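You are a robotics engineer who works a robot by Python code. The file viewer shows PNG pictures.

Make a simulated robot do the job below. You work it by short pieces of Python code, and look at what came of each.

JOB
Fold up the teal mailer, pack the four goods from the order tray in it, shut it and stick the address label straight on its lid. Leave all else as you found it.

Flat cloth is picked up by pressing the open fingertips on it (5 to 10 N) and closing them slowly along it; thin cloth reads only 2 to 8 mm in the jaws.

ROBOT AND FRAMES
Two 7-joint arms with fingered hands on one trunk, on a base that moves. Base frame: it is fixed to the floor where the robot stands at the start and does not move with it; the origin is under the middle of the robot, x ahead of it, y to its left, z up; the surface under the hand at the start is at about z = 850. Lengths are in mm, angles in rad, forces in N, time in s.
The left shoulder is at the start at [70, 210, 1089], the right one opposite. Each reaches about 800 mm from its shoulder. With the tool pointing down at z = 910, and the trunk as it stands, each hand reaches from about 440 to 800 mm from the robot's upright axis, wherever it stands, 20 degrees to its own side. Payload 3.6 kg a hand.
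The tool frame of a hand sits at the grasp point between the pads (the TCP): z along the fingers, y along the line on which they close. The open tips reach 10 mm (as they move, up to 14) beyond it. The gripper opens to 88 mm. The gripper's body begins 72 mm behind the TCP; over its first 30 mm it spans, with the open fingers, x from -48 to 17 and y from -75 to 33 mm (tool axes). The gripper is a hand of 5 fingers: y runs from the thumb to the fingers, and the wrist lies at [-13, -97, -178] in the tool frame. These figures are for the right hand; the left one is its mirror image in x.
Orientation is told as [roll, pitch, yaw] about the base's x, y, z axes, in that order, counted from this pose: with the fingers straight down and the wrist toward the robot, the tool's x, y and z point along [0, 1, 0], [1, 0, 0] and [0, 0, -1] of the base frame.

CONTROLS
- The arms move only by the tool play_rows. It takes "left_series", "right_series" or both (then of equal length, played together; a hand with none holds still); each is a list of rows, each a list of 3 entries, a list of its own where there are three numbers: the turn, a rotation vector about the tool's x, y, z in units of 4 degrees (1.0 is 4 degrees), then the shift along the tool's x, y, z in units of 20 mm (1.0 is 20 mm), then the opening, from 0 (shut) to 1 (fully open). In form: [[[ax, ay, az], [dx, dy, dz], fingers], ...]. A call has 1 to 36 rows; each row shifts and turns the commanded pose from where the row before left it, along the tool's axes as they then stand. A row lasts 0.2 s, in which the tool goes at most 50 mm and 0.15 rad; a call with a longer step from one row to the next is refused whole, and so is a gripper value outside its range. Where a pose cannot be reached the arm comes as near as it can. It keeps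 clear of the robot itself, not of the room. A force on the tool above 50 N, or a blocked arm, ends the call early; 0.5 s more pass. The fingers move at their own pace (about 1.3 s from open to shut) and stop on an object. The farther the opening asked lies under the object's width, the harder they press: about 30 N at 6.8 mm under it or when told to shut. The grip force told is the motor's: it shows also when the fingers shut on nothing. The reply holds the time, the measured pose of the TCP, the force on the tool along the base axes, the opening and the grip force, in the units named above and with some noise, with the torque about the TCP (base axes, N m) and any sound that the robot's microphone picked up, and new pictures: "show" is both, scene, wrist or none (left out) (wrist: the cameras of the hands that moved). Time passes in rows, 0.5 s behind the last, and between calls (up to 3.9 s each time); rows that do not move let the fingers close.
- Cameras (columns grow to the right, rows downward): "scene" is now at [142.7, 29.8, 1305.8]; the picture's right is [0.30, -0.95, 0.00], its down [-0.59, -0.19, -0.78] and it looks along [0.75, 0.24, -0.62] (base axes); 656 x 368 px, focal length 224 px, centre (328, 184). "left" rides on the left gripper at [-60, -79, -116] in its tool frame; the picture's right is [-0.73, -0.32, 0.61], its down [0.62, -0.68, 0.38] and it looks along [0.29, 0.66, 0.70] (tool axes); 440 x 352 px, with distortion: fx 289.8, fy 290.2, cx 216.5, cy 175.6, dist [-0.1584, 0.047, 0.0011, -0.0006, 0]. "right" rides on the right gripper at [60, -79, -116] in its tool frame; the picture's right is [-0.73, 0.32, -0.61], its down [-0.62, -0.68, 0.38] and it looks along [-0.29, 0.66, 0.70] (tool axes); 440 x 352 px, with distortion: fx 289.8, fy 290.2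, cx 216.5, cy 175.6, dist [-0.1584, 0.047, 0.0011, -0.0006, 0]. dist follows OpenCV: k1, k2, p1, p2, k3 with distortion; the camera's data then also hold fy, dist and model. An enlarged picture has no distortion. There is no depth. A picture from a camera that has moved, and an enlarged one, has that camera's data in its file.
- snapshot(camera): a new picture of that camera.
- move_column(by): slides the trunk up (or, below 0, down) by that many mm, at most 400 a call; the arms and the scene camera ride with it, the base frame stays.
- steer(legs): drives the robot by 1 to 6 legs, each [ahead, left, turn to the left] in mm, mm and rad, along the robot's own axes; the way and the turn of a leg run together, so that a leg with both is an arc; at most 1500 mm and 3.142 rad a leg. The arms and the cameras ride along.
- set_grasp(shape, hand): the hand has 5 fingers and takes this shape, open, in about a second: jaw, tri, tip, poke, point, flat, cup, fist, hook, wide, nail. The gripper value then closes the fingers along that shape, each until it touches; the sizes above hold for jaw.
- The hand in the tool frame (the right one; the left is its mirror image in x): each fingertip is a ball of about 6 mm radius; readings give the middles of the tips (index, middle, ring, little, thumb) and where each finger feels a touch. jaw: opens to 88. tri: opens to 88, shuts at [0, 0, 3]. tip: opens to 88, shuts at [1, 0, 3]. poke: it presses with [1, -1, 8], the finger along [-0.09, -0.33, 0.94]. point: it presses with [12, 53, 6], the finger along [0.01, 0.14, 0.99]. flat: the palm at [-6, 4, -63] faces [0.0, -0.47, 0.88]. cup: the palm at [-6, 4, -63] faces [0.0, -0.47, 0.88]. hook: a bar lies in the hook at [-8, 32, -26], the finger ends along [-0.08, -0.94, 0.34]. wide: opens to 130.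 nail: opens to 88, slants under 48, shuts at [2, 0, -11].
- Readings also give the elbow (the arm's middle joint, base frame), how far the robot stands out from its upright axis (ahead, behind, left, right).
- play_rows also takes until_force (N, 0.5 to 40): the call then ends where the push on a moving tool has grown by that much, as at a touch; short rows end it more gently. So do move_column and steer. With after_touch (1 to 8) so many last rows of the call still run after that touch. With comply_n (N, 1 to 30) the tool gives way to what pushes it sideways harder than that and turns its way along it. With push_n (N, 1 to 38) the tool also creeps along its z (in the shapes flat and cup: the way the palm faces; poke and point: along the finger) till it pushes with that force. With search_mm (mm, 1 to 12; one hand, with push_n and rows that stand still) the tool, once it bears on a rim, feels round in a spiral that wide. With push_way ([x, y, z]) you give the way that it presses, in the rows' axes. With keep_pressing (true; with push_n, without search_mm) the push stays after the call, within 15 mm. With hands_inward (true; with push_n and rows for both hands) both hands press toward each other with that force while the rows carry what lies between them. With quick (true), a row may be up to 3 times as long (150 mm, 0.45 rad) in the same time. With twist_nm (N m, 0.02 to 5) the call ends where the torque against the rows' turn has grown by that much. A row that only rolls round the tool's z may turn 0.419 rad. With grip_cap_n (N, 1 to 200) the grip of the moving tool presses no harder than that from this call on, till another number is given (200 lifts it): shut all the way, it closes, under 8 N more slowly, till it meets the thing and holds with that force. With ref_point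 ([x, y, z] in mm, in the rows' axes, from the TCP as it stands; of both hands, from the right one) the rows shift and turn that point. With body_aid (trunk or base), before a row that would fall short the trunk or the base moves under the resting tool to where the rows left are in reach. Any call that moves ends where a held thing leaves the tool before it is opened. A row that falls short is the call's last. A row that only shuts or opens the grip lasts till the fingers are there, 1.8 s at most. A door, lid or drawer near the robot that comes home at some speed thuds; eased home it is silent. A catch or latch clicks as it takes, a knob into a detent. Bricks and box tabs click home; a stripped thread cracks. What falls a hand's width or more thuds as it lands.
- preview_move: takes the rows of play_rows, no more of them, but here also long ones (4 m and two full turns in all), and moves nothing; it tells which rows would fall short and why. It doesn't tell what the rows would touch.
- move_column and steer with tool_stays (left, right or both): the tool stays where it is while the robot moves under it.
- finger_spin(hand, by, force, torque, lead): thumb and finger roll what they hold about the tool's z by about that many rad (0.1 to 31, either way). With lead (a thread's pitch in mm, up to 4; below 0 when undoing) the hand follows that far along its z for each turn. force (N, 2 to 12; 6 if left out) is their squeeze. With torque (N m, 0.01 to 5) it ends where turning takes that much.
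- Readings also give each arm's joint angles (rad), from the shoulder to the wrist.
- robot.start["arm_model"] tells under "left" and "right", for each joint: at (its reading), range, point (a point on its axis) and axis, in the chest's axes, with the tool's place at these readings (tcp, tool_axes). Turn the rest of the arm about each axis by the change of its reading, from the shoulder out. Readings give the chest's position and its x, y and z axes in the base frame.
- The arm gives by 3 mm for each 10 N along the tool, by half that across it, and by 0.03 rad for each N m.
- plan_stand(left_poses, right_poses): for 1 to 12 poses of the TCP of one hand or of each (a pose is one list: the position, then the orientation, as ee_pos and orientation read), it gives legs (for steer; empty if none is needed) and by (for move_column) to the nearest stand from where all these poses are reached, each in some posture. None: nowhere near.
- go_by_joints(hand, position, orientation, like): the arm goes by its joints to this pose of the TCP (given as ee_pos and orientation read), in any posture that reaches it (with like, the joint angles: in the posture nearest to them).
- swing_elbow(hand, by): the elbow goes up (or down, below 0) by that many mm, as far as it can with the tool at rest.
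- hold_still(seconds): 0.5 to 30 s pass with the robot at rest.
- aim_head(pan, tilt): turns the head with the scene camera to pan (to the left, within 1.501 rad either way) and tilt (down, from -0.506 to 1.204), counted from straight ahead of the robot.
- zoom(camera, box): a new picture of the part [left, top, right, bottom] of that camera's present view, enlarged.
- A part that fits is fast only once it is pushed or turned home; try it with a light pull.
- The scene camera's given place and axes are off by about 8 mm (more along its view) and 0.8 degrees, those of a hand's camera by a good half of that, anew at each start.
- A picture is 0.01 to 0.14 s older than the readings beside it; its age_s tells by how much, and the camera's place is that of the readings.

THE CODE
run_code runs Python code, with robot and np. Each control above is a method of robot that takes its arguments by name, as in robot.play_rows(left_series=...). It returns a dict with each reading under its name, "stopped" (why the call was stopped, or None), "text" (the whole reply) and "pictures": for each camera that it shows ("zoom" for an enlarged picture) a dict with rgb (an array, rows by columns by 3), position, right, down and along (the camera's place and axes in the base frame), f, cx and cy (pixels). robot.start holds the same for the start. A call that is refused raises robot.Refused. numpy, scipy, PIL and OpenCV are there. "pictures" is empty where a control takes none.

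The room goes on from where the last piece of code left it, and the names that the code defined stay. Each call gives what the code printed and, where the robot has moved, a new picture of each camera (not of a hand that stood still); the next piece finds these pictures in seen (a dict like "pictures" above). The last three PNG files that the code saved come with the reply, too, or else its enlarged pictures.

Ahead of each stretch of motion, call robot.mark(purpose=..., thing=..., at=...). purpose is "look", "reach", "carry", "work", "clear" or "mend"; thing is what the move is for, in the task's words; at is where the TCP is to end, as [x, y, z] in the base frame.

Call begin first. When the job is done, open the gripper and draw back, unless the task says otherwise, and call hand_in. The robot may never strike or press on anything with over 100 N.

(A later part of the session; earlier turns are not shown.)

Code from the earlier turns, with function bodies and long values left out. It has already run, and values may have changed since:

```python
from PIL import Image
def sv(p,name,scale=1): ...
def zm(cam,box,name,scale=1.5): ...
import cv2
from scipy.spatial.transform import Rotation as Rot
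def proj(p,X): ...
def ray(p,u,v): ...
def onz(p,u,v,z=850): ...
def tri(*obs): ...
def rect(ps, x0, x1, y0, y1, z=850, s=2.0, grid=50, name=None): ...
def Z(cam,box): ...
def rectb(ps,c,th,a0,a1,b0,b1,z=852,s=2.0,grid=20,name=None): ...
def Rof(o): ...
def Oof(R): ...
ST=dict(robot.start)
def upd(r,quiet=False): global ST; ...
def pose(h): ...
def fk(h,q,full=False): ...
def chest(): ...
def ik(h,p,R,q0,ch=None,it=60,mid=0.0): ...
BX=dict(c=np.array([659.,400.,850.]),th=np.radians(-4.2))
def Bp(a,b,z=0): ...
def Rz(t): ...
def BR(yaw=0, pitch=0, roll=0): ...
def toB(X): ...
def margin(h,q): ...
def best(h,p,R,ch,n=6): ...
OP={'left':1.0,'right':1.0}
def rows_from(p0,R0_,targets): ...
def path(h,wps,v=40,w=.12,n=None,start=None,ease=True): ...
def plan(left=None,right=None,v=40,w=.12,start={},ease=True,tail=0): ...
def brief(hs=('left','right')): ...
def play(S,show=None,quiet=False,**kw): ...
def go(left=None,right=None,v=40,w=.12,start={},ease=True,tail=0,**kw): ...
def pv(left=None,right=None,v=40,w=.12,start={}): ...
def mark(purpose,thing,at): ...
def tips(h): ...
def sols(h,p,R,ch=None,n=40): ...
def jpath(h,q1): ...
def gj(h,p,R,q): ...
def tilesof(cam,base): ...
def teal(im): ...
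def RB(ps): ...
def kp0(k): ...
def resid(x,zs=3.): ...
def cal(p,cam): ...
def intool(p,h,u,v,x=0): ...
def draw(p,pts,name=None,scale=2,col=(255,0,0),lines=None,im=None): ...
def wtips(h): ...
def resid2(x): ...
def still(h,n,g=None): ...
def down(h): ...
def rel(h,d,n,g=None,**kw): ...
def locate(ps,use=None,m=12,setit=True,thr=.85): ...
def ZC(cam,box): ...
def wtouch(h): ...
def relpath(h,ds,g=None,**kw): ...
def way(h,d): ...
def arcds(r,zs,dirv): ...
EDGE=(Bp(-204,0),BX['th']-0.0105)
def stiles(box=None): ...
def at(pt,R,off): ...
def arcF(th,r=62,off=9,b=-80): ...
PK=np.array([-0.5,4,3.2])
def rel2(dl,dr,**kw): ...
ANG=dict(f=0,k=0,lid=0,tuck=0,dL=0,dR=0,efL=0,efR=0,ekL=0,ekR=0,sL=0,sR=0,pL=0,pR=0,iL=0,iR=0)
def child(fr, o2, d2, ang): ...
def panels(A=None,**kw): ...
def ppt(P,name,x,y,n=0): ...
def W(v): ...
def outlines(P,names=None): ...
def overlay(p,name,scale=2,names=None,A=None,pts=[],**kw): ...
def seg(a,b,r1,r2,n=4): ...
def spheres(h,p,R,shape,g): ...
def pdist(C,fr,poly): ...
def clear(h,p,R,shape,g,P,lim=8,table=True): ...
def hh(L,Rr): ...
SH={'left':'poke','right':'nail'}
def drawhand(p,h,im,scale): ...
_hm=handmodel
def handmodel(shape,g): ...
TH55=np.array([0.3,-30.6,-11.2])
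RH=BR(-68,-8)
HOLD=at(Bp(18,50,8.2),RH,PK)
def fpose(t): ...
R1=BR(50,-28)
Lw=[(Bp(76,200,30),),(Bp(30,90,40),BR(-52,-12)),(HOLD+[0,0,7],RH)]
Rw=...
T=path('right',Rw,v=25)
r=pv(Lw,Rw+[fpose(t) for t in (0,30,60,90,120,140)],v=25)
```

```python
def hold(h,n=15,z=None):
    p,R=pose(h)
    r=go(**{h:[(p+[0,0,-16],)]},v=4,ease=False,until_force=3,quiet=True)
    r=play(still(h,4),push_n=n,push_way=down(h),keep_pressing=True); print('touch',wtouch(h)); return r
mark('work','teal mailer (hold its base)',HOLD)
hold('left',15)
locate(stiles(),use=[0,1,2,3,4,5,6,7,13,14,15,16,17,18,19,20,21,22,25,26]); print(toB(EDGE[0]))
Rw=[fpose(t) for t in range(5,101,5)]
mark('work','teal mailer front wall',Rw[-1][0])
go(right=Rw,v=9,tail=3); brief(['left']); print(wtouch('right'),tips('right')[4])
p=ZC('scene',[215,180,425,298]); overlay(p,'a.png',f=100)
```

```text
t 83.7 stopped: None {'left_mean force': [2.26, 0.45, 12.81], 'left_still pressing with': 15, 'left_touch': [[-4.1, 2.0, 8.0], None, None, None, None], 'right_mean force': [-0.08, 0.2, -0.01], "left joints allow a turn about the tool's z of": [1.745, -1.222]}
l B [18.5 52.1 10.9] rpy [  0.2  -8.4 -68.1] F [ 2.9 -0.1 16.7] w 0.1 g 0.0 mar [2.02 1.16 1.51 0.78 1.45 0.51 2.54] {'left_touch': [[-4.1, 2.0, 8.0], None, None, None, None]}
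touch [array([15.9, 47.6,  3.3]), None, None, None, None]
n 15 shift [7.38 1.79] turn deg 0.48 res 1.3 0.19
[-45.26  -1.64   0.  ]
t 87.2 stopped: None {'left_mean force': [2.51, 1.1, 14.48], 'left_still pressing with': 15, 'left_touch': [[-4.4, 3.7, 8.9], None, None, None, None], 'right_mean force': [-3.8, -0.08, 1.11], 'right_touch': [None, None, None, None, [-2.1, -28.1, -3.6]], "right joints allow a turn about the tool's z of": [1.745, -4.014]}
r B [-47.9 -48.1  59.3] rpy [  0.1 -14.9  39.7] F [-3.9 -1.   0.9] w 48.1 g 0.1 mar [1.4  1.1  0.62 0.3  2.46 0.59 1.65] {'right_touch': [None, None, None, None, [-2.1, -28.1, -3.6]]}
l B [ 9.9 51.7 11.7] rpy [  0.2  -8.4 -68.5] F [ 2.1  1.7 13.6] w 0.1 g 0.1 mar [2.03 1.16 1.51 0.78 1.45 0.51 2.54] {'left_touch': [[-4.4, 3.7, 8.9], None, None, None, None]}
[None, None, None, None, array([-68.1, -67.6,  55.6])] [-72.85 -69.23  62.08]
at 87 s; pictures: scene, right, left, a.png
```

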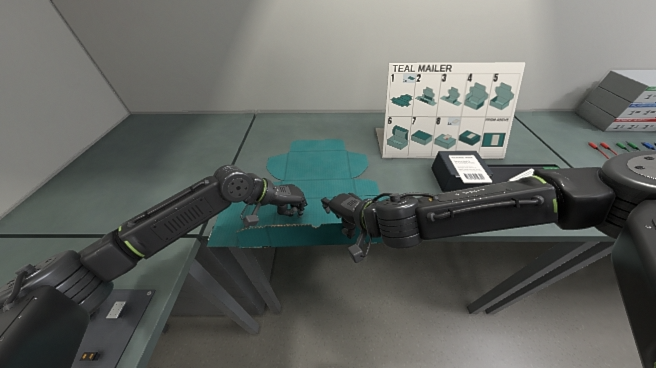

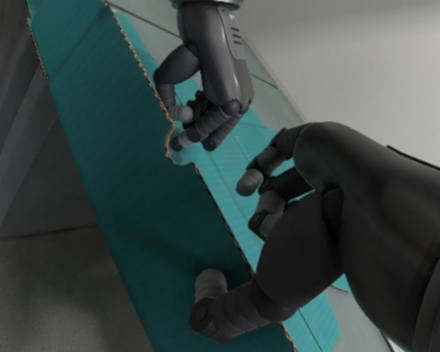

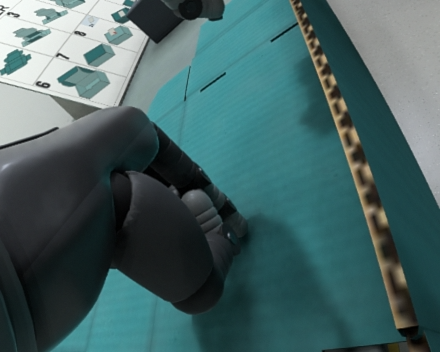

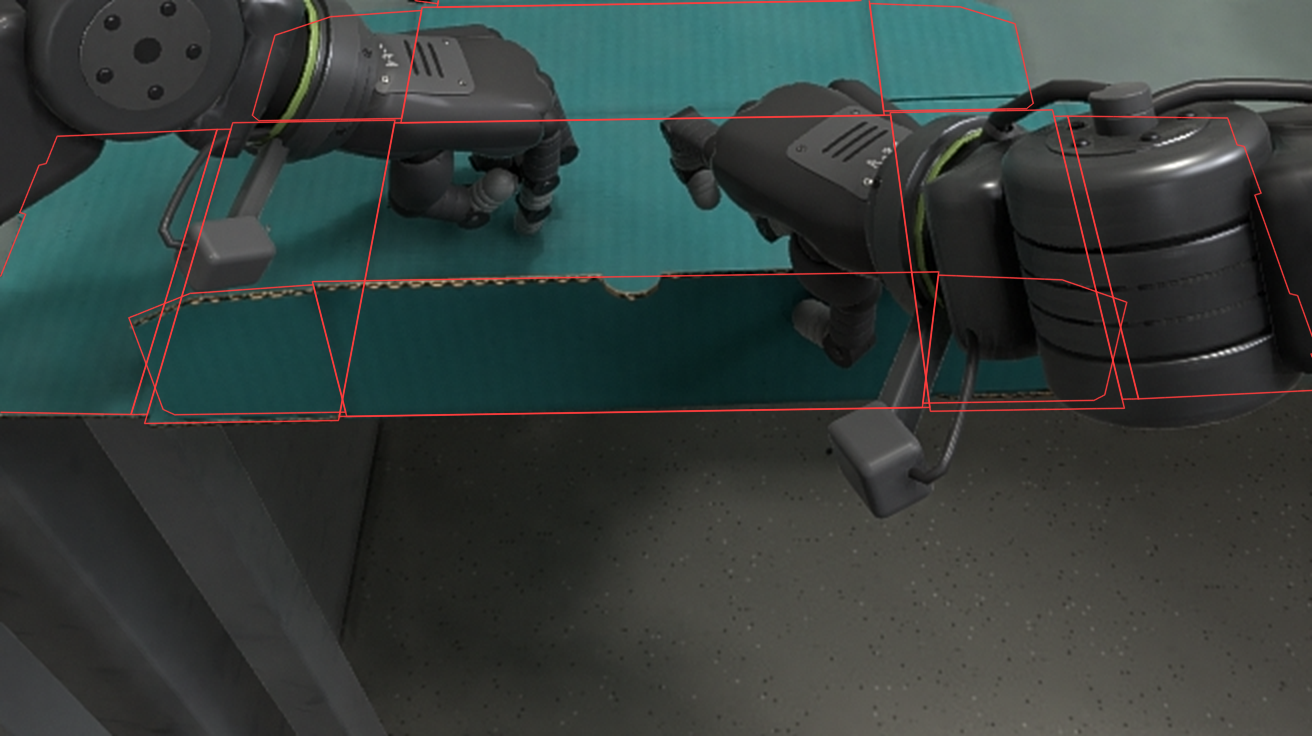

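```python
UB=[0,1,2,3,4,5,6,7,13,14,15,16,17,18,19,20,21,22,25,26]
locate(stiles(),use=UB)
print(clear('left',*pose('left'),'poke',1,panels(f=120),10))
Rw=[fpose(t) for t in (105,110,115,118)]
mark('work','teal mailer front wall',Rw[-1][0])
go(right=Rw,v=8,tail=3); print(wtouch('right'))
p=ZC('scene',[215,180,425,298]); overlay(p,'a.png',f=118,names=['base','f','efL','efR','sR','k'])
Rw=[fpose(t) for t in (110,100,90,80,70,62)]
mark('clear','teal mailer front wall',Rw[-1][0])
go(right=Rw,v=12,tail=2); print(wtouch('right'))
p=ZC('scene',[215,180,425,298]); overlay(p,'b.png',f=80,names=['base','f','efL','efR','sR','k'])
```

```text
n 6 shift [ 2.55 -0.92] turn deg 1.13 res 0.7 0.14
[('index', 'base', 1), ('index', 'table', 3)]
t 89.2 stopped: None {'left_mean force': [4.85, -2.74, 13.94], 'left_still pressing with': 15, 'left_touch': [[-5.0, 1.4, 8.3], None, None, None, None], 'right_mean force': [-4.39, 1.2, 0.71], 'right_touch': [None, None, None, None, [-3.6, -27.9, -2.4]], "right joints allow a turn about the tool's z of": [1.92, -5.76]}
r B [-29.8 -49.2  55.6] rpy [ -0.1 -15.   40.1] F [-3.9  0.9  0.5] w 48.2 g 0.0 mar [1.39 1.1  0.61 0.38 2.42 0.69 1.71] {'right_touch': [None, None, None, None, [-3.6, -27.9, -2.4]]}
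[None, None, None, None, array([-48.6, -69.7,  50.7])]
t 91.0 stopped: None {'left_mean force': [1.9, -0.17, 17.05], 'left_still pressing with': 15, 'left_touch': [[-4.2, 1.6, 8.1], None, None, None, None], 'right_mean force': [-0.18, 0.13, 0.07], 'right_touch': [None, [-4.7, -3.7, -27.7], None, None, None], "right joints allow a turn about the tool's z of": [0.524, -3.665]}
r B [-87.8 -49.7  51.7] rpy [ -0.2 -19.3  40.2] F [ 0.4 -0.1  0.7] w 48.0 g 0.0 mar [1.52 1.18 0.63 0.17 2.7  0.53 1.59] {'right_touch': [None, [-4.7, -3.7, -27.7], None, None, None]}
[None, array([-94.5, -61.4,  76.6]), None, None, None]
at 91 s; pictures: scene, right, a.png, b.png
```

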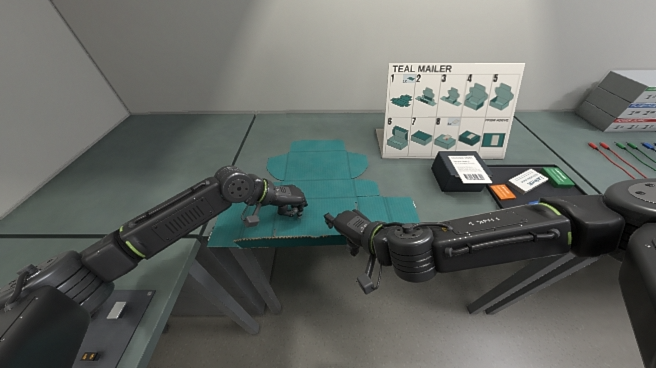

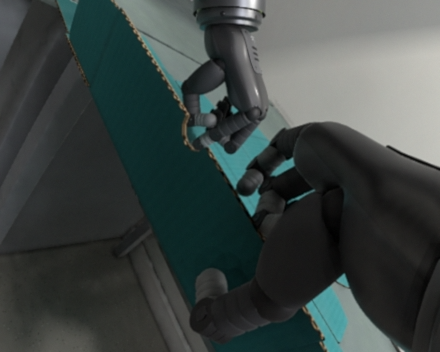

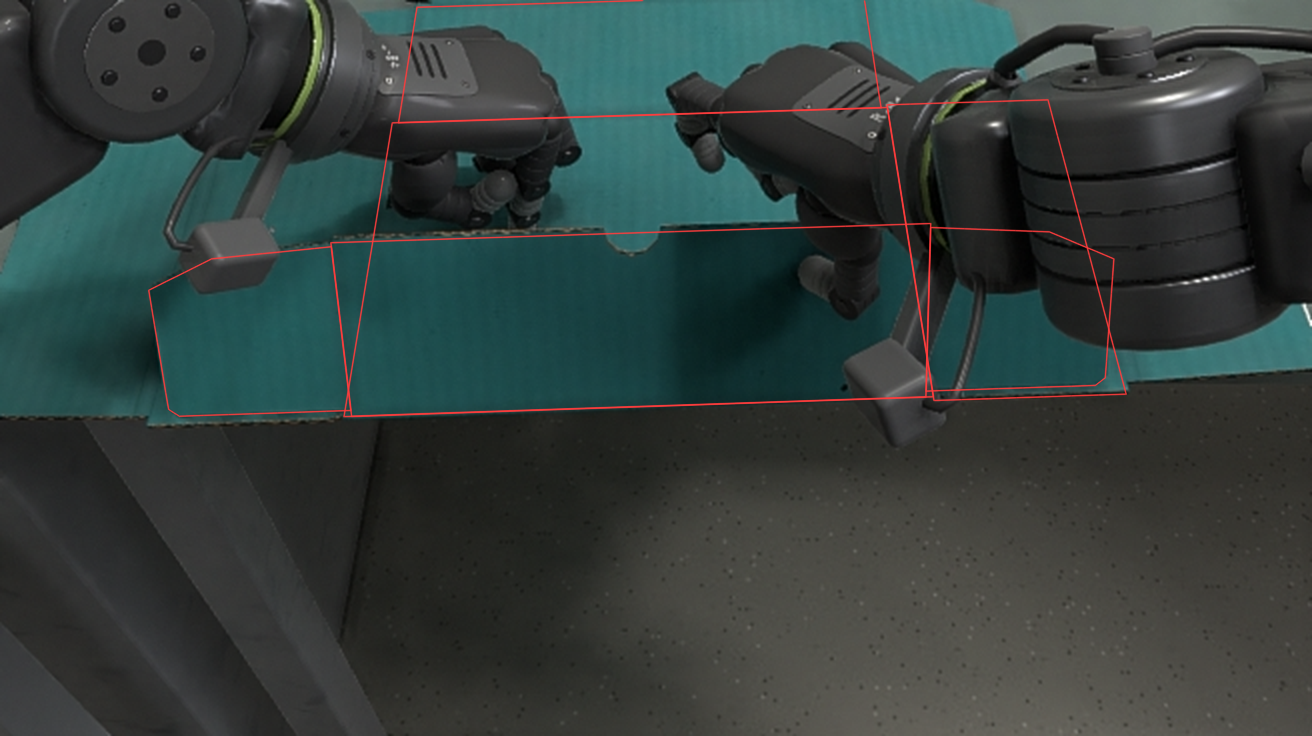

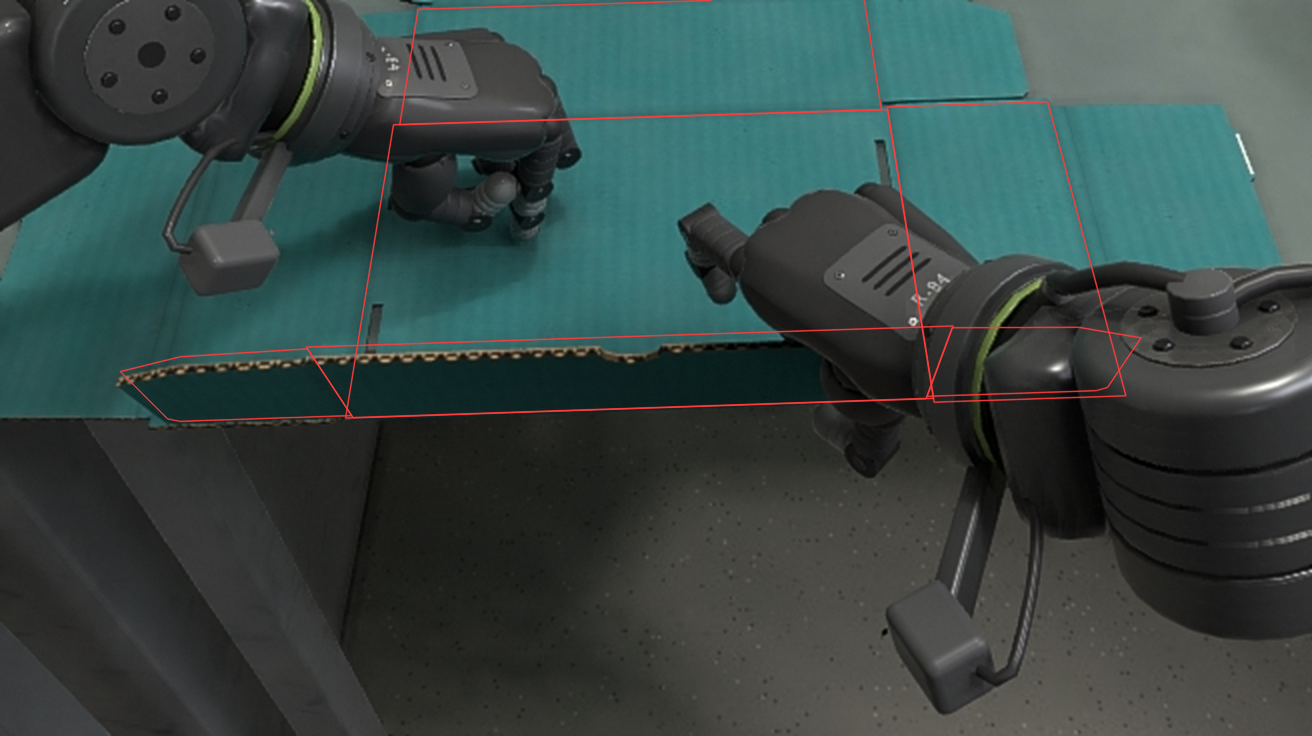

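```python
ANG['f']=77
def mind(h,p,R,shape,g,P,skip=(('index','base'),),tab=True):
    best=(1e9,)
    for k,(C,r) in spheres(h,p,R,shape,g).items():
        for nm,(fr,poly) in P.items():
            if (k,nm) in skip: continue
            O,e1,e2,n=fr
            if (np.abs((C-O)@n)-r).min()-1>best[0]: continue
            d=(pdist(C,fr,poly)-r).min()
            if nm in('base','sL','sR','pL','pR','iL','iR') and k in('index','index2'): continue
            if d<best[0]: best=(round(float(d),1),k,nm)
    return best
p,R=pose('left'); c0=p+R@np.array([-4,2,3.]); print('tip',toB(c0))
for yaw,pt,ro in((-70,-8,0),(-80,-8,0),(-85,-4,0),(-80,0,0),(-80,-8,8),(-80,-8,-8)):
    R2=BR(yaw,pt,ro); print(yaw,pt,ro,[mind('left',at(c0,R2,[-4,2,3]),R2,'poke',1,panels(f=t)) for t in(110,125,134)])
for f in (77,90):
  res=[]; P=panels(f=f,k=133,lid=3); P2=panels(f=f,k=115,lid=3)
  for shape,off in(('poke',[1,3,3.]),('point',[12,52,0.])):
    for a0 in(-25,-10,5):
      for b0 in(-60,-105):
        for yaw in(30,50,70,90):
          for pt in(-5,-20,-35):
            for ro in(0,20,40):
                R=BR(yaw,pt,ro); p=at(Bp(a0,b0,8),R,off); d=mind('right',p,R,shape,1,P)
                res.append((d,shape,a0,b0,yaw,pt,ro))
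  res.sort(key=lambda x:-x[0][0]); print(f); [print('  ',x) for x in res[:8]]
print(BR(90,-20,30)[:,0],BR(90,-20,30)[:,2])
```

```text
tip [ 6.04 47.34  8.32]
-70 -8 0 [(23.1, 'thumb2', 'base'), (9.5, 'thumb2', 'f'), (0.5, 'thumb2', 'f')]
-80 -8 0 [(23.1, 'thumb2', 'base'), (17.3, 'thumb2', 'f'), (8.2, 'thumb2', 'f')]
-85 -4 0 [(25.1, 'thumb', 'base'), (21.6, 'thumb2', 'f'), (12.7, 'thumb2', 'f')]
-80 0 0 [(27.0, 'thumb', 'base'), (18.6, 'thumb2', 'f'), (9.9, 'thumb2', 'f')]
-80 -8 8 [(22.0, 'thumb2', 'base'), (7.8, 'thumb2', 'f'), (0.4, 'thumb2', 'f')]
-80 -8 -8 [(23.6, 'thumb', 'base'), (23.6, 'thumb', 'base'), (15.9, 'thumb2', 'f')]
77
   ((4.9, 'thumb', 'sR'), 'poke', -25, -105, 30, -35, 40)
   ((2.3, 'palm', 'dR'), 'point', -25, -105, 50, -5, 20)
   ((-3.2, 'others', 'dR'), 'poke', -10, -105, 30, -35, 20)
   ((-3.9, 'thumb2', 'sR'), 'point', -25, -105, 70, -20, 0)
   ((-3.9, 'thumb2', 'sR'), 'point', -25, -105, 90, -20, 0)
   ((-3.9, 'thumb2', 'sR'), 'point', -10, -105, 50, -20, 0)
   ((-3.9, 'thumb2', 'sR'), 'point', -10, -105, 70, -20, 0)
   ((-3.9, 'thumb2', 'sR'), 'point', 5, -105, 50, -20, 0)
90
   ((-0.4, 'thumb2', 'efR'), 'point', -25, -105, 50, -5, 20)
   ((-1.4, 'thumb2', 'efR'), 'poke', -25, -105, 30, -35, 40)
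   ((-3.9, 'thumb2', 'sR'), 'point', -25, -105, 70, -20, 0)
   ((-3.9, 'thumb2', 'sR'), 'point', -25, -105, 90, -20, 0)
   ((-3.9, 'thumb2', 'sR'), 'point', -10, -105, 70, -20, 0)
   ((-3.9, 'thumb2', 'sR'), 'point', 5, -105, 50, -20, 0)
   ((-4.6, 'others', 'ekR'), 'point', 5, -105, 70, -5, 20)
   ((-5.5, 'palm', 'dR'), 'point', 5, -105, 30, -5, 20)
[-0.87 -0.16  0.47] [-0.5   0.3  -0.81]
at 91 s; pictures: none, as the robot has not moved
```

```python
p,R=pose('left'); off=np.array([-4,2,5.]); c0=p+R@off; R2=BR(-80,-7,-6)
mark('work','teal mailer (hold its base)',at(c0,R2,off))
go([(at(c0,R2,off),R2)],w=.07,push_n=20,push_way=down('left'),keep_pressing=True,tail=1)
locate(stiles(),use=UB)
def fpose(t):
    pt=np.interp(t,[0,45,90],[-28,-22,-15]); r=np.interp(t,[0,45,90,132],[67,64,60,63]); R=BR(np.interp(t,[0,60],[48,40]),pt)
    return at(arcF(t,r,8,np.interp(t,[62,100],[-70,-58])),R,TH55),R
print(hh((*pose('left'),'poke',1),(*fpose(132),'nail',.55)),mind('left',*pose('left'),'poke',1,panels(f=134)))
Rw=[fpose(t) for t in (70,80,90,100,110,118,125,131.5)]
mark('work','teal mailer front wall',Rw[-1][0])
go(right=Rw,v=12,tail=3); print(wtouch('right'))
p=ZC('scene',[215,180,425,298]); overlay(p,'a.png',f=132,names=['base','f','efL','efR','sR','k'])
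p0,R0r=pose('right')
Rw=[fpose(t) for t in (122,110,98,88)]+[(fpose(84)[0]+[0,0,12],fpose(84)[1]),(fpose(84)[0]+[-3,-15,40],fpose(84)[1])]
mark('clear','teal mailer front wall',Rw[-1][0])
go(right=Rw,v=14); print(wtouch('right'))
locate(stiles(),use=UB)
p=ZC('scene',[215,180,425,298]); overlay(p,'b.png',f=90,names=['base','f','efL','efR','sR','k'])
```

```text
t 92.6 stopped: None {'left_still pressing with': 20, 'left_touch': [[-3.4, 2.9, 8.4], None, None, None, None], "left joints allow a turn about the tool's z of": [0.873, -3.316]}
l B [10.8 50.3 10. ] rpy [ -6.   -6.9 -80. ] F [ 2.4 -0.1 19.8] w 0.1 g 0.2 mar [2.04 1.07 1.52 0.98 1.21 0.32 2.25] {'left_touch': [[-3.4, 2.9, 8.4], None, None, None, None]}
n 10 shift [ 0.04 -0.21] turn deg 0.06 res 0.3 0.11
(30, 'index2', 'index2') (15.3, 'thumb2', 'f')
t 95.3 stopped: None {'left_mean force': [1.48, 1.16, 20.91], 'left_still pressing with': 20, 'left_touch': [[-2.9, 3.5, 9.2], None, None, None, None], 'right_mean force': [-4.59, 0.05, 1.78], 'right_touch': [None, None, None, None, [-3.2, -26.3, -3.4]], "right joints allow a turn about the tool's z of": [1.92, -5.934]}
r B [-16.2 -36.   51.7] rpy [  0.  -15.1  40. ] F [-4.5  0.7  1.2] w 48.6 g 0.1 mar [1.43 1.05 0.63 0.46 2.43 0.7  1.72] {'right_touch': [None, None, None, None, [-3.2, -26.3, -3.4]]}
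[None, None, None, None, array([-34.3, -55.3,  48.1])]
t 97.8 stopped: None {'left_still pressing with': 20, 'left_touch': [[-2.7, 3.3, 8.8], None, None, None, None], "right joints allow a turn about the tool's z of": [1.745, -4.712]}
r B [-68.8 -58.9  96.4] rpy [ -0.2 -15.9  40.1] F [0.5 0.4 0.6] w 48.0 g 0.0 mar [1.31 1.19 0.63 0.19 2.38 0.59 1.7 ] {}
[]
n 7 shift [-0.11 -0.09] turn deg 0.01 res 4.9 0.09
at 98 s; pictures: scene, right, left, a.png, b.png
```

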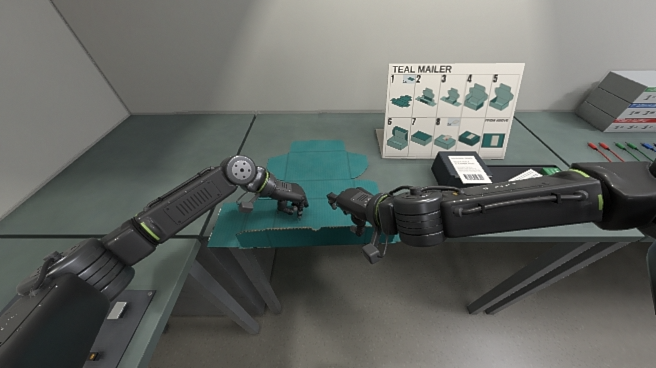

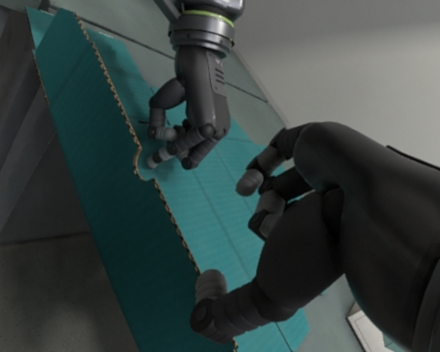

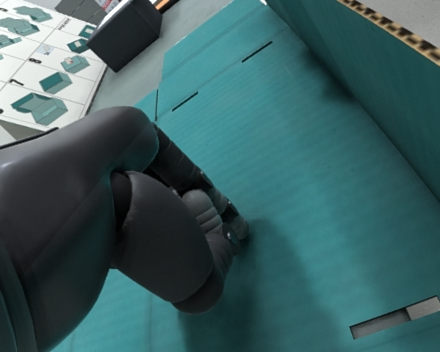

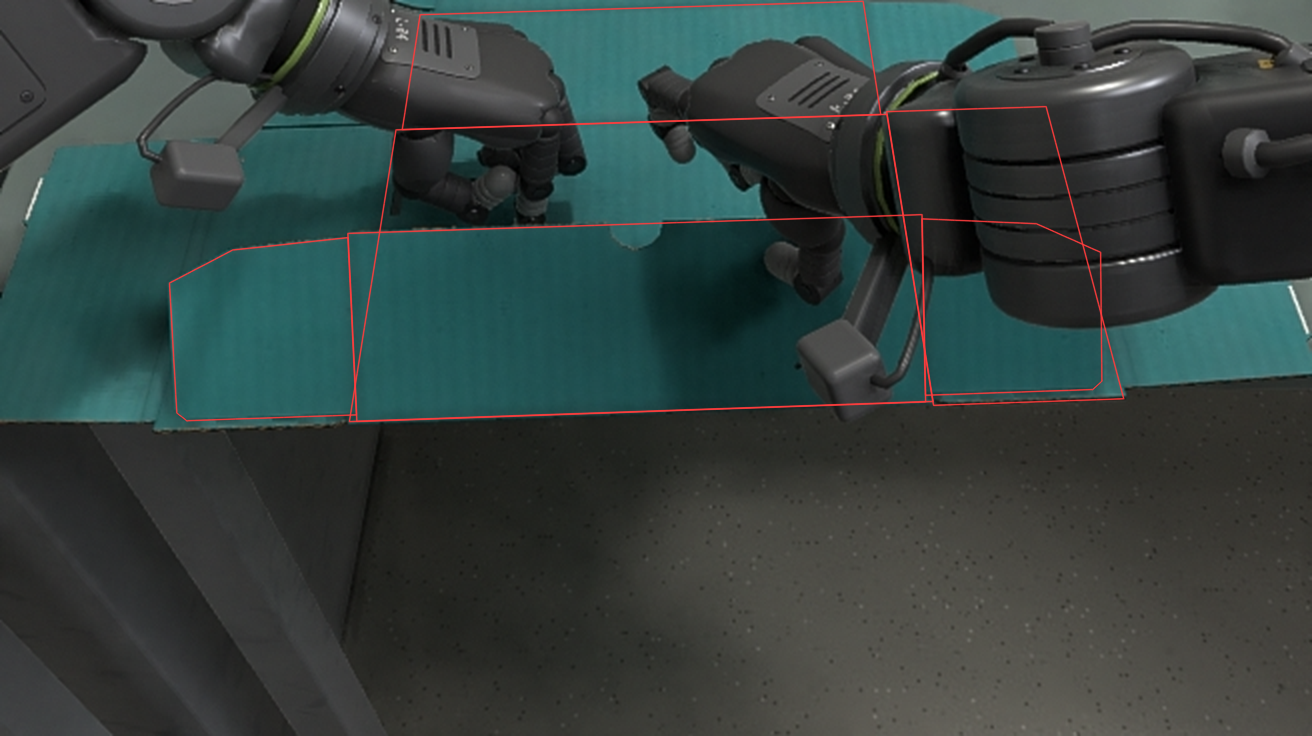

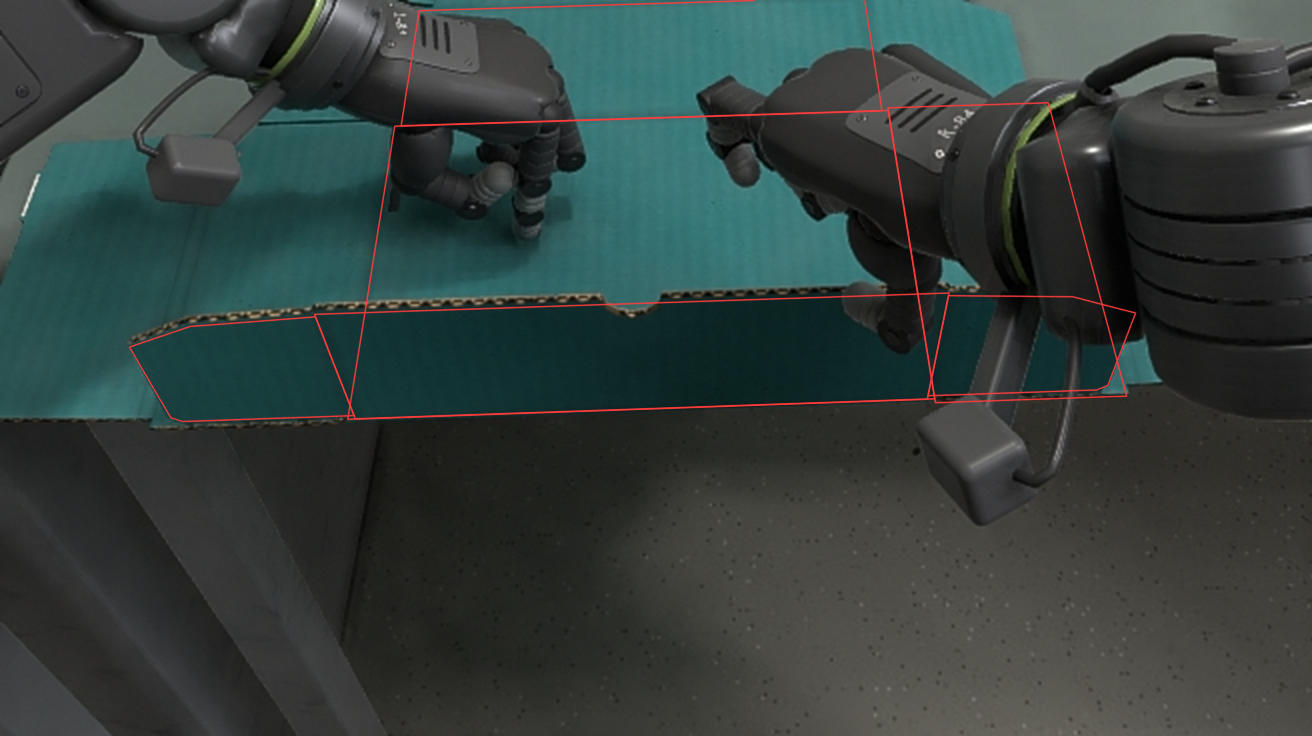

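```python
ANG['f']=92
eB=toB(EDGE[0]); erel=EDGE[1]-BX['th']; print(eB,np.degrees(erel),BX['c'],np.degrees(BX['th']))
def edge_a(b): return toB(EDGE[0])[0]-np.tan(EDGE[1]-BX['th'])*(b-toB(EDGE[0])[1])
print([round(edge_a(b),1) for b in(-260,-180,0,180,260)])
def Rb(deg): # turn about the box's b axis, +a toward +z
    return Rot.from_rotvec(-np.radians(deg)*(Rz(BX['th'])@np.array([0,1.,0]))).as_matrix()
def Ra(deg): # turn about the box's a axis, +b toward +z
    return Rot.from_rotvec(np.radians(deg)*(Rz(BX['th'])@np.array([1.,0,0]))).as_matrix()
def track(h,poses,q0=None,ch=None):
    q=np.array(ST[h+'_joint angles'] if q0 is None else q0); out=[]
    for p,R in poses:
        q,e,er=ik(h,p,R,q,ch,mid=.15,it=30); out.append((round(float(margin(h,q).min()),2),int(np.argmin(margin(h,q)))+1,round(float(e)),round(float(er),2)))
    return out,q
def lidstate(t):
    u=min(1,t/35); return panels(k=t,lid=u*12-5.5*np.cos(np.radians(t)),dL=5+13*u)
def lpose(t,yaw,pt,rho,s=30,tt=28):
    P=lidstate(t); fr=P['dL'][0]; sg=np.sign(P['dL'][1][1][1]); c=ppt(P,'dL',tt,sg*s,-8)
    R=Rb(rho)@BR(yaw,pt); return at(W(c),R,TH55*[-1,1,1]),R
for yaw in(-55,-70,-85):
  for pt in(-25,-38):
    for tend,rho in((80,50),(80,65),(95,65),(95,80)):
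        ts=np.linspace(5,tend,7); PS=[lpose(t,yaw,pt,rho*max(0,t-10)/(tend-10)) for t in ts]
        cl=[mind('left',p,R,'nail',.55,lidstate(t),skip=(('thumb','dL'),)) for (p,R),t in zip(PS,ts)]
        tr,q=track('left',PS)
        print(yaw,pt,tend,rho,min(cl),min(tr),max(x[2] for x in tr))
```

```text
[-47.74   0.58   0.  ] -2.2412499361824962 [518.73 410.38 850.  ] -0.3295675348254982
[np.float64(-57.9), np.float64(-54.8), np.float64(-47.8), np.float64(-40.7), np.float64(-37.6)]
-55 -25 80 50 (-6.9, 'others', 'dL') (0.54, 6, 0, 0.0) 0
-55 -25 80 65 (-1.6, 'others', 'dL') (0.54, 6, 0, 0.0) 0
-55 -25 95 65 (-7.8, 'others', 'dL') (0.54, 6, 0, 0.0) 0
-55 -25 95 80 (-2.9, 'others', 'dL') (0.4, 7, 0, 0.0) 0
-55 -38 80 50 (-7.1, 'others', 'dL') (0.49, 6, 0, 0.0) 0
-55 -38 80 65 (2.2, 'others', 'dL') (0.32, 6, 0, 0.0) 0
-55 -38 95 65 (-7.8, 'others', 'dL') (0.34, 6, 0, 0.0) 0
-55 -38 95 80 (-15.2, 'cam', 'sL') (0.15, 6, 0, 0.0) 0
-70 -25 80 50 (-7.0, 'others', 'dL') (0.25, 6, 18, 0.0) 18
-70 -25 80 65 (2.5, 'others', 'dL') (0.25, 6, 18, 0.0) 18
-70 -25 95 65 (-7.9, 'others', 'dL') (0.25, 6, 18, 0.0) 18
-70 -25 95 80 (1.2, 'others', 'dL') (0.25, 6, 18, 0.0) 18
-70 -38 80 50 (-7.3, 'others', 'dL') (0.14, 6, 1, 0.0) 24
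-70 -38 80 65 (5.1, 'others', 'dL') (0.16, 6, 0, 0.0) 24
-70 -38 95 65 (-6.7, 'others', 'dL') (0.2, 6, 0, 0.0) 24
-70 -38 95 80 (3.0, 'cam', 'iL') (0.2, 6, 0, 0.0) 24
-85 -25 80 50 (-5.4, 'others', 'dL') (0.08, 6, 21, 0.03) 39
-85 -25 80 65 (4.0, 'thumb2', 'dL') (0.08, 6, 20, 0.02) 39
-85 -25 95 65 (-6.7, 'others', 'dL') (0.08, 6, 16, 0.02) 39
-85 -25 95 80 (3.9, 'thumb2', 'dL') (0.08, 6, 14, 0.01) 39
-85 -38 80 50 (-4.7, 'others', 'dL') (0.03, 4, 12, 0.14) 32
-85 -38 80 65 (7.6, 'thumb2', 'dL') (0.03, 4, 11, 0.14) 32
-85 -38 95 65 (-6.1, 'others', 'dL') (0.03, 4, 32, 0.14) 32
-85 -38 95 80 (7.6, 'thumb2', 'dL') (0.03, 4, 32, 0.14) 32
at 98 s; pictures: none, as the robot has not moved
```

```python
PKR=np.array([2,3,3.]); res=[]
for b0 in(-20,-60):
  for yaw in(60,75,90):
    for pt in(-5,-18):
      for ro in(10,20,30):
        R=BR(yaw,pt,ro); p=at(Bp(-65,b0,8),R,PKR); d=mind('right',p,R,'poke',1,panels(),skip=(('index','base'),('index','f')))
        res.append((d,b0,yaw,pt,ro,track('right',[(p,R)])[0]))
res.sort(key=lambda x:-x[0][0]); [print(x) for x in res[:8]]
res=[]; P=panels(k=133,lid=0); Pr={k:v for k,v in P.items() if k in('base','f','k','efR','sR','iR')}; Pl={k:P[k] for k in('lid',)}; Pf={k:P[k] for k in('dR','ekR')}
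for a0 in(-28,-18):
  for b0 in(-75,-95):
    for yaw in(45,60,75,90):
      for pt in(-10,-22,-34):
        for ro in(-10,0,12,24):
            R=BR(yaw,pt,ro); p=at(Bp(a0,b0,8),R,PKR); d=mind('right',p,R,'poke',1,Pr)
            if d[0]>1: res.append((mind('right',p,R,'poke',1,Pl),mind('right',p,R,'poke',1,Pf),d,a0,b0,yaw,pt,ro))
res.sort(key=lambda x:-min(x[0][0],x[1][0]+8)); [print(x) for x in res[:12]]
```

```text
((8.6, 'thumb', 'f'), -20, 90, -18, 30, [(0.31, 3, 0, 0.0)])
((8.6, 'thumb', 'f'), -60, 90, -18, 30, [(0.3, 3, 0, 0.0)])
((8.4, 'thumb2', 'f'), -20, 90, -5, 30, [(0.26, 3, 0, 0.0)])
((8.4, 'thumb2', 'f'), -60, 90, -5, 30, [(0.24, 3, 0, 0.0)])
((3.4, 'thumb2', 'f'), -20, 90, -18, 20, [(0.31, 3, 0, 0.0)])
((3.4, 'thumb2', 'f'), -60, 90, -18, 20, [(0.29, 3, 0, 0.0)])
((3.1, 'thumb', 'f'), -20, 90, -5, 20, [(0.21, 3, 0, 0.0)])
((3.1, 'thumb', 'f'), -60, 90, -5, 20, [(0.2, 3, 0, 0.0)])
((8.7, 'others', 'lid'), (-7.6, 'palm', 'dR'), (5.0, 'others', 'k'), -18, -95, 45, -34, 24)
((4.1, 'index2', 'lid'), (-10.7, 'palm', 'dR'), (4.5, 'others', 'k'), -28, -95, 45, -22, 24)
((5.0, 'others', 'lid'), (-13.3, 'palm', 'dR'), (2.0, 'thumb2', 'efR'), -28, -95, 60, -34, 12)
((-2.8, 'others', 'lid'), (-13.4, 'palm', 'dR'), (5.0, 'thumb2', 'sR'), -28, -95, 90, -34, -10)
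((-5.8, 'others', 'lid'), (-12.5, 'palm', 'dR'), (4.4, 'others', 'k'), -18, -95, 90, -34, -10)
((-0.1, 'others', 'lid'), (-14.5, 'palm', 'dR'), (5.4, 'thumb2', 'efR'), -28, -95, 75, -34, 0)
((-6.6, 'others', 'lid'), (-11.5, 'palm', 'dR'), (4.5, 'others', 'k'), -18, -95, 90, -22, -10)
((-6.7, 'others', 'lid'), (-14.5, 'palm', 'dR'), (2.9, 'palm', 'efR'), -28, -75, 75, -34, 0)
((-6.9, 'palm', 'lid'), (-14.5, 'palm', 'dR'), (11.5, 'thumb2', 'efR'), -28, -95, 90, -22, -10)
((-8.4, 'others', 'lid'), (-14.3, 'palm', 'dR'), (6.3, 'others', 'k'), -28, -95, 75, -22, 0)
((-8.6, 'others', 'lid'), (-12.2, 'palm', 'dR'), (6.5, 'thumb', 'base'), -28, -75, 90, -34, 0)
((-8.6, 'others', 'lid'), (-10.1, 'palm', 'dR'), (6.5, 'thumb', 'sR'), -28, -95, 90, -34, 0)
at 98 s; pictures: none, as the robot has not moved
```

```python
def shape(h,s):
    r=upd(robot.set_grasp(shape=s,hand=h)); SH[h]=s; OP[h]=1.0; print(h,s,r['stopped'],ST[h+'_fingertips'],ST[h+'_grip_width'])
def chk(h,wps,P=None,v=20,lim=4,shape_=None,start=None,skip=()):
    P=P or panels(); T=path(h,wps,v=v,w=.1,start=start); out=[]
    for i,(p,R,g) in enumerate(T):
        c=[x for x in clear(h,p,R,shape_ or SH[h],g,P,lim) if (x[0],x[1]) not in skip]
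        if c: out.append((i,c))
    print(h,len(T),out); return T
mark('reach','teal mailer (tip it over the edge)',Bp(-65,-45,15))
shape('right','poke')
RT=BR(88,-12,23); RLw=BR(-55,-27)
Rw=[(Bp(-52,-52,92),BR(60,-14,10)),(Bp(-48,-46,55),RT),(at(Bp(-64,-45,15),RT,PKR),RT)]
Lw=[(Bp(14,54,28),),(Bp(90,150,50),BR(-62,-20)),(Bp(150,182,50),RLw)]
chk('right',Rw); chk('left',Lw,skip=(('index','base'),('index','table')))
r=pv(Lw,Rw)
if 'short' not in r['text']:
    go(Lw,Rw,v=25); shape('left','nail'); print(tips('right')[0])
    locate(stiles(),use=UB)
```

```text
right poke None [[1.8, 1.9, 3.0], [-7.4, -2.8, -37.4], [-20.5, -5.6, -43.3], [-31.9, -7.1, -48.4], [11.4, 2.4, -32.0]] 0.0
right 14 []
left 12 []
11 rows: every row is in reach
left fingertips at the last pose, as now bent (base frame): [[668.0, 589.0, 888.0], [664.0, 613.0, 924.0], [671.0, 625.0, 929.0], [678.0, 634.0, 933.0], [655.0, 603.0, 920.0]]
right fingertips at the last pose, as now bent (base frame): [[456.0, 364.0, 864.0], [481.0, 351.0, 895.0], [495.0, 348.0, 896.0], [507.0, 346.0, 895.0], [462.0, 356.0, 899.0]]
t 103.2 stopped: None {"left joints allow a turn about the tool's z of": [0.698, -0.349], "right joints allow a turn about the tool's z of": [0.698, -0.698]}
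l B [148.5 183.3  42. ] rpy [ -0.5 -26.6 -54.9] F [ 0.3 -0.8 -0.2] w 0.1 g 0.1 mar [2.   1.12 1.82 1.12 0.97 0.55 1.92] {}
r B [-58.3 -48.   15.3] rpy [ 22.9 -12.3  88. ] F [0.1 0.7 0.8] w 0.0 g 0.2 mar [1.25 0.79 0.2  1.06 2.85 0.6  1.36] {}
left nail None [[1.0, 47.3, 1.9], [7.7, -2.7, -39.1], [20.2, -6.7, -46.2], [31.2, -7.2, -50.8], [-0.1, -47.9, 1.8]] 81.7
[-60.37 -47.54  14.44]
n 12 shift [0.09 0.06] turn deg 0.03 res 0.6 0.13
at 104 s; pictures: scene, right, left, 246_zoom.png, 247_zoom.png, 248_zoom.png
```

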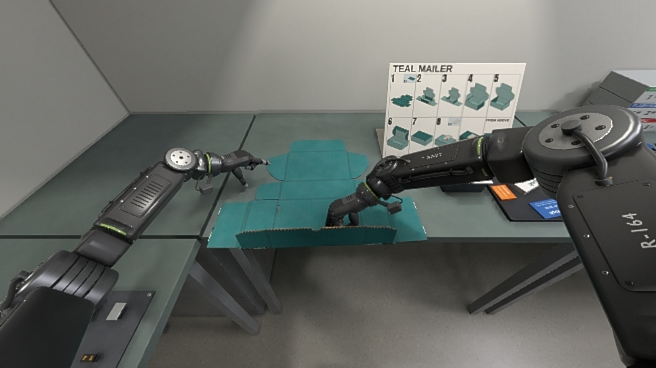

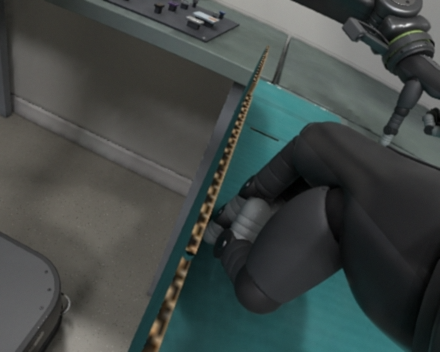

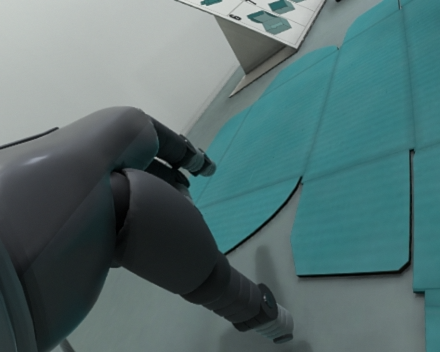

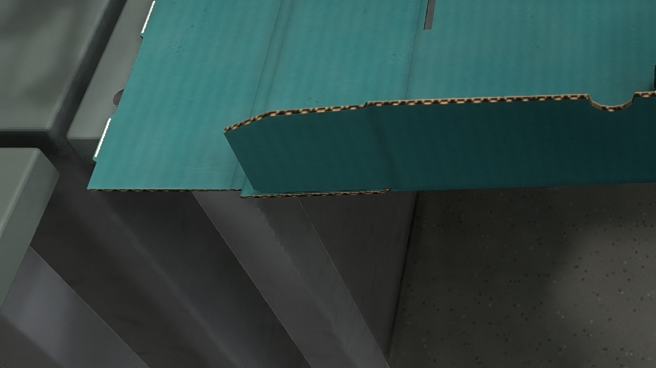

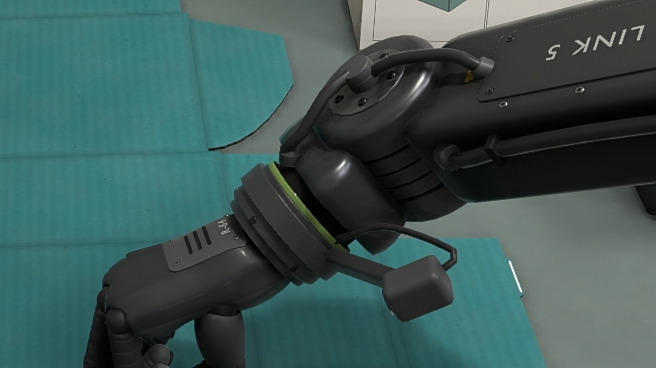

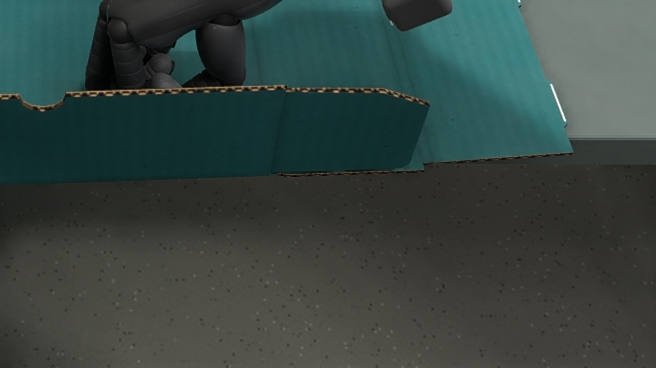

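```python
print(clear('left',*pose('left'),'nail',1,panels(tilt=14,edge=-48,k=-10,lid=-5),10))
mark('work','teal mailer (tip it over the edge)',Bp(-65,-47,4))
relpath('right',[[-3.5,0,-1.5],[-3,0,-2],[0,0,-2],[0,0,-1.5],[0,0,-1.5],[0,0,-1.5],[0,0,-1],[0,0,0],[0,0,0],[0,0,0]]); print(tips('right')[0],wtouch('right'))
p=ZC('scene',[200,125,440,260]); overlay(p,'a.png',tilt=8,edge=-48,k=-8,lid=0)
p=cal(robot.snapshot(camera='left')['pictures']['left'],'left'); overlay(p,'b.png',tilt=8,edge=-48,k=-8,lid=0,names=['k','ekL','lid','dL','sL','tuck'])
```

```text
[]
t 106.2 stopped: None {'left_mean force': [0.32, 0.12, -0.16], 'right_mean force': [-3.18, 0.3, 8.76], 'right_touch': [[-3.5, 1.4, 8.0], None, None, None, None], "right joints allow a turn about the tool's z of": [0.698, -0.698]}
r B [-67.4 -49.6   7.9] rpy [ 23.1 -12.4  88. ] F [-3.2 -0.7  9.6] w 0.0 g 0.0 mar [1.33 0.84 0.31 1.05 2.72 0.61 1.27] {'right_touch': [[-3.5, 1.4, 8.0], None, None, None, None]}
[-69.48 -49.02   7.05] [array([-67.2, -46.4,  -0.3]), None, None, None, None]
at 106 s; pictures: scene, right, left, a.png, b.png
```

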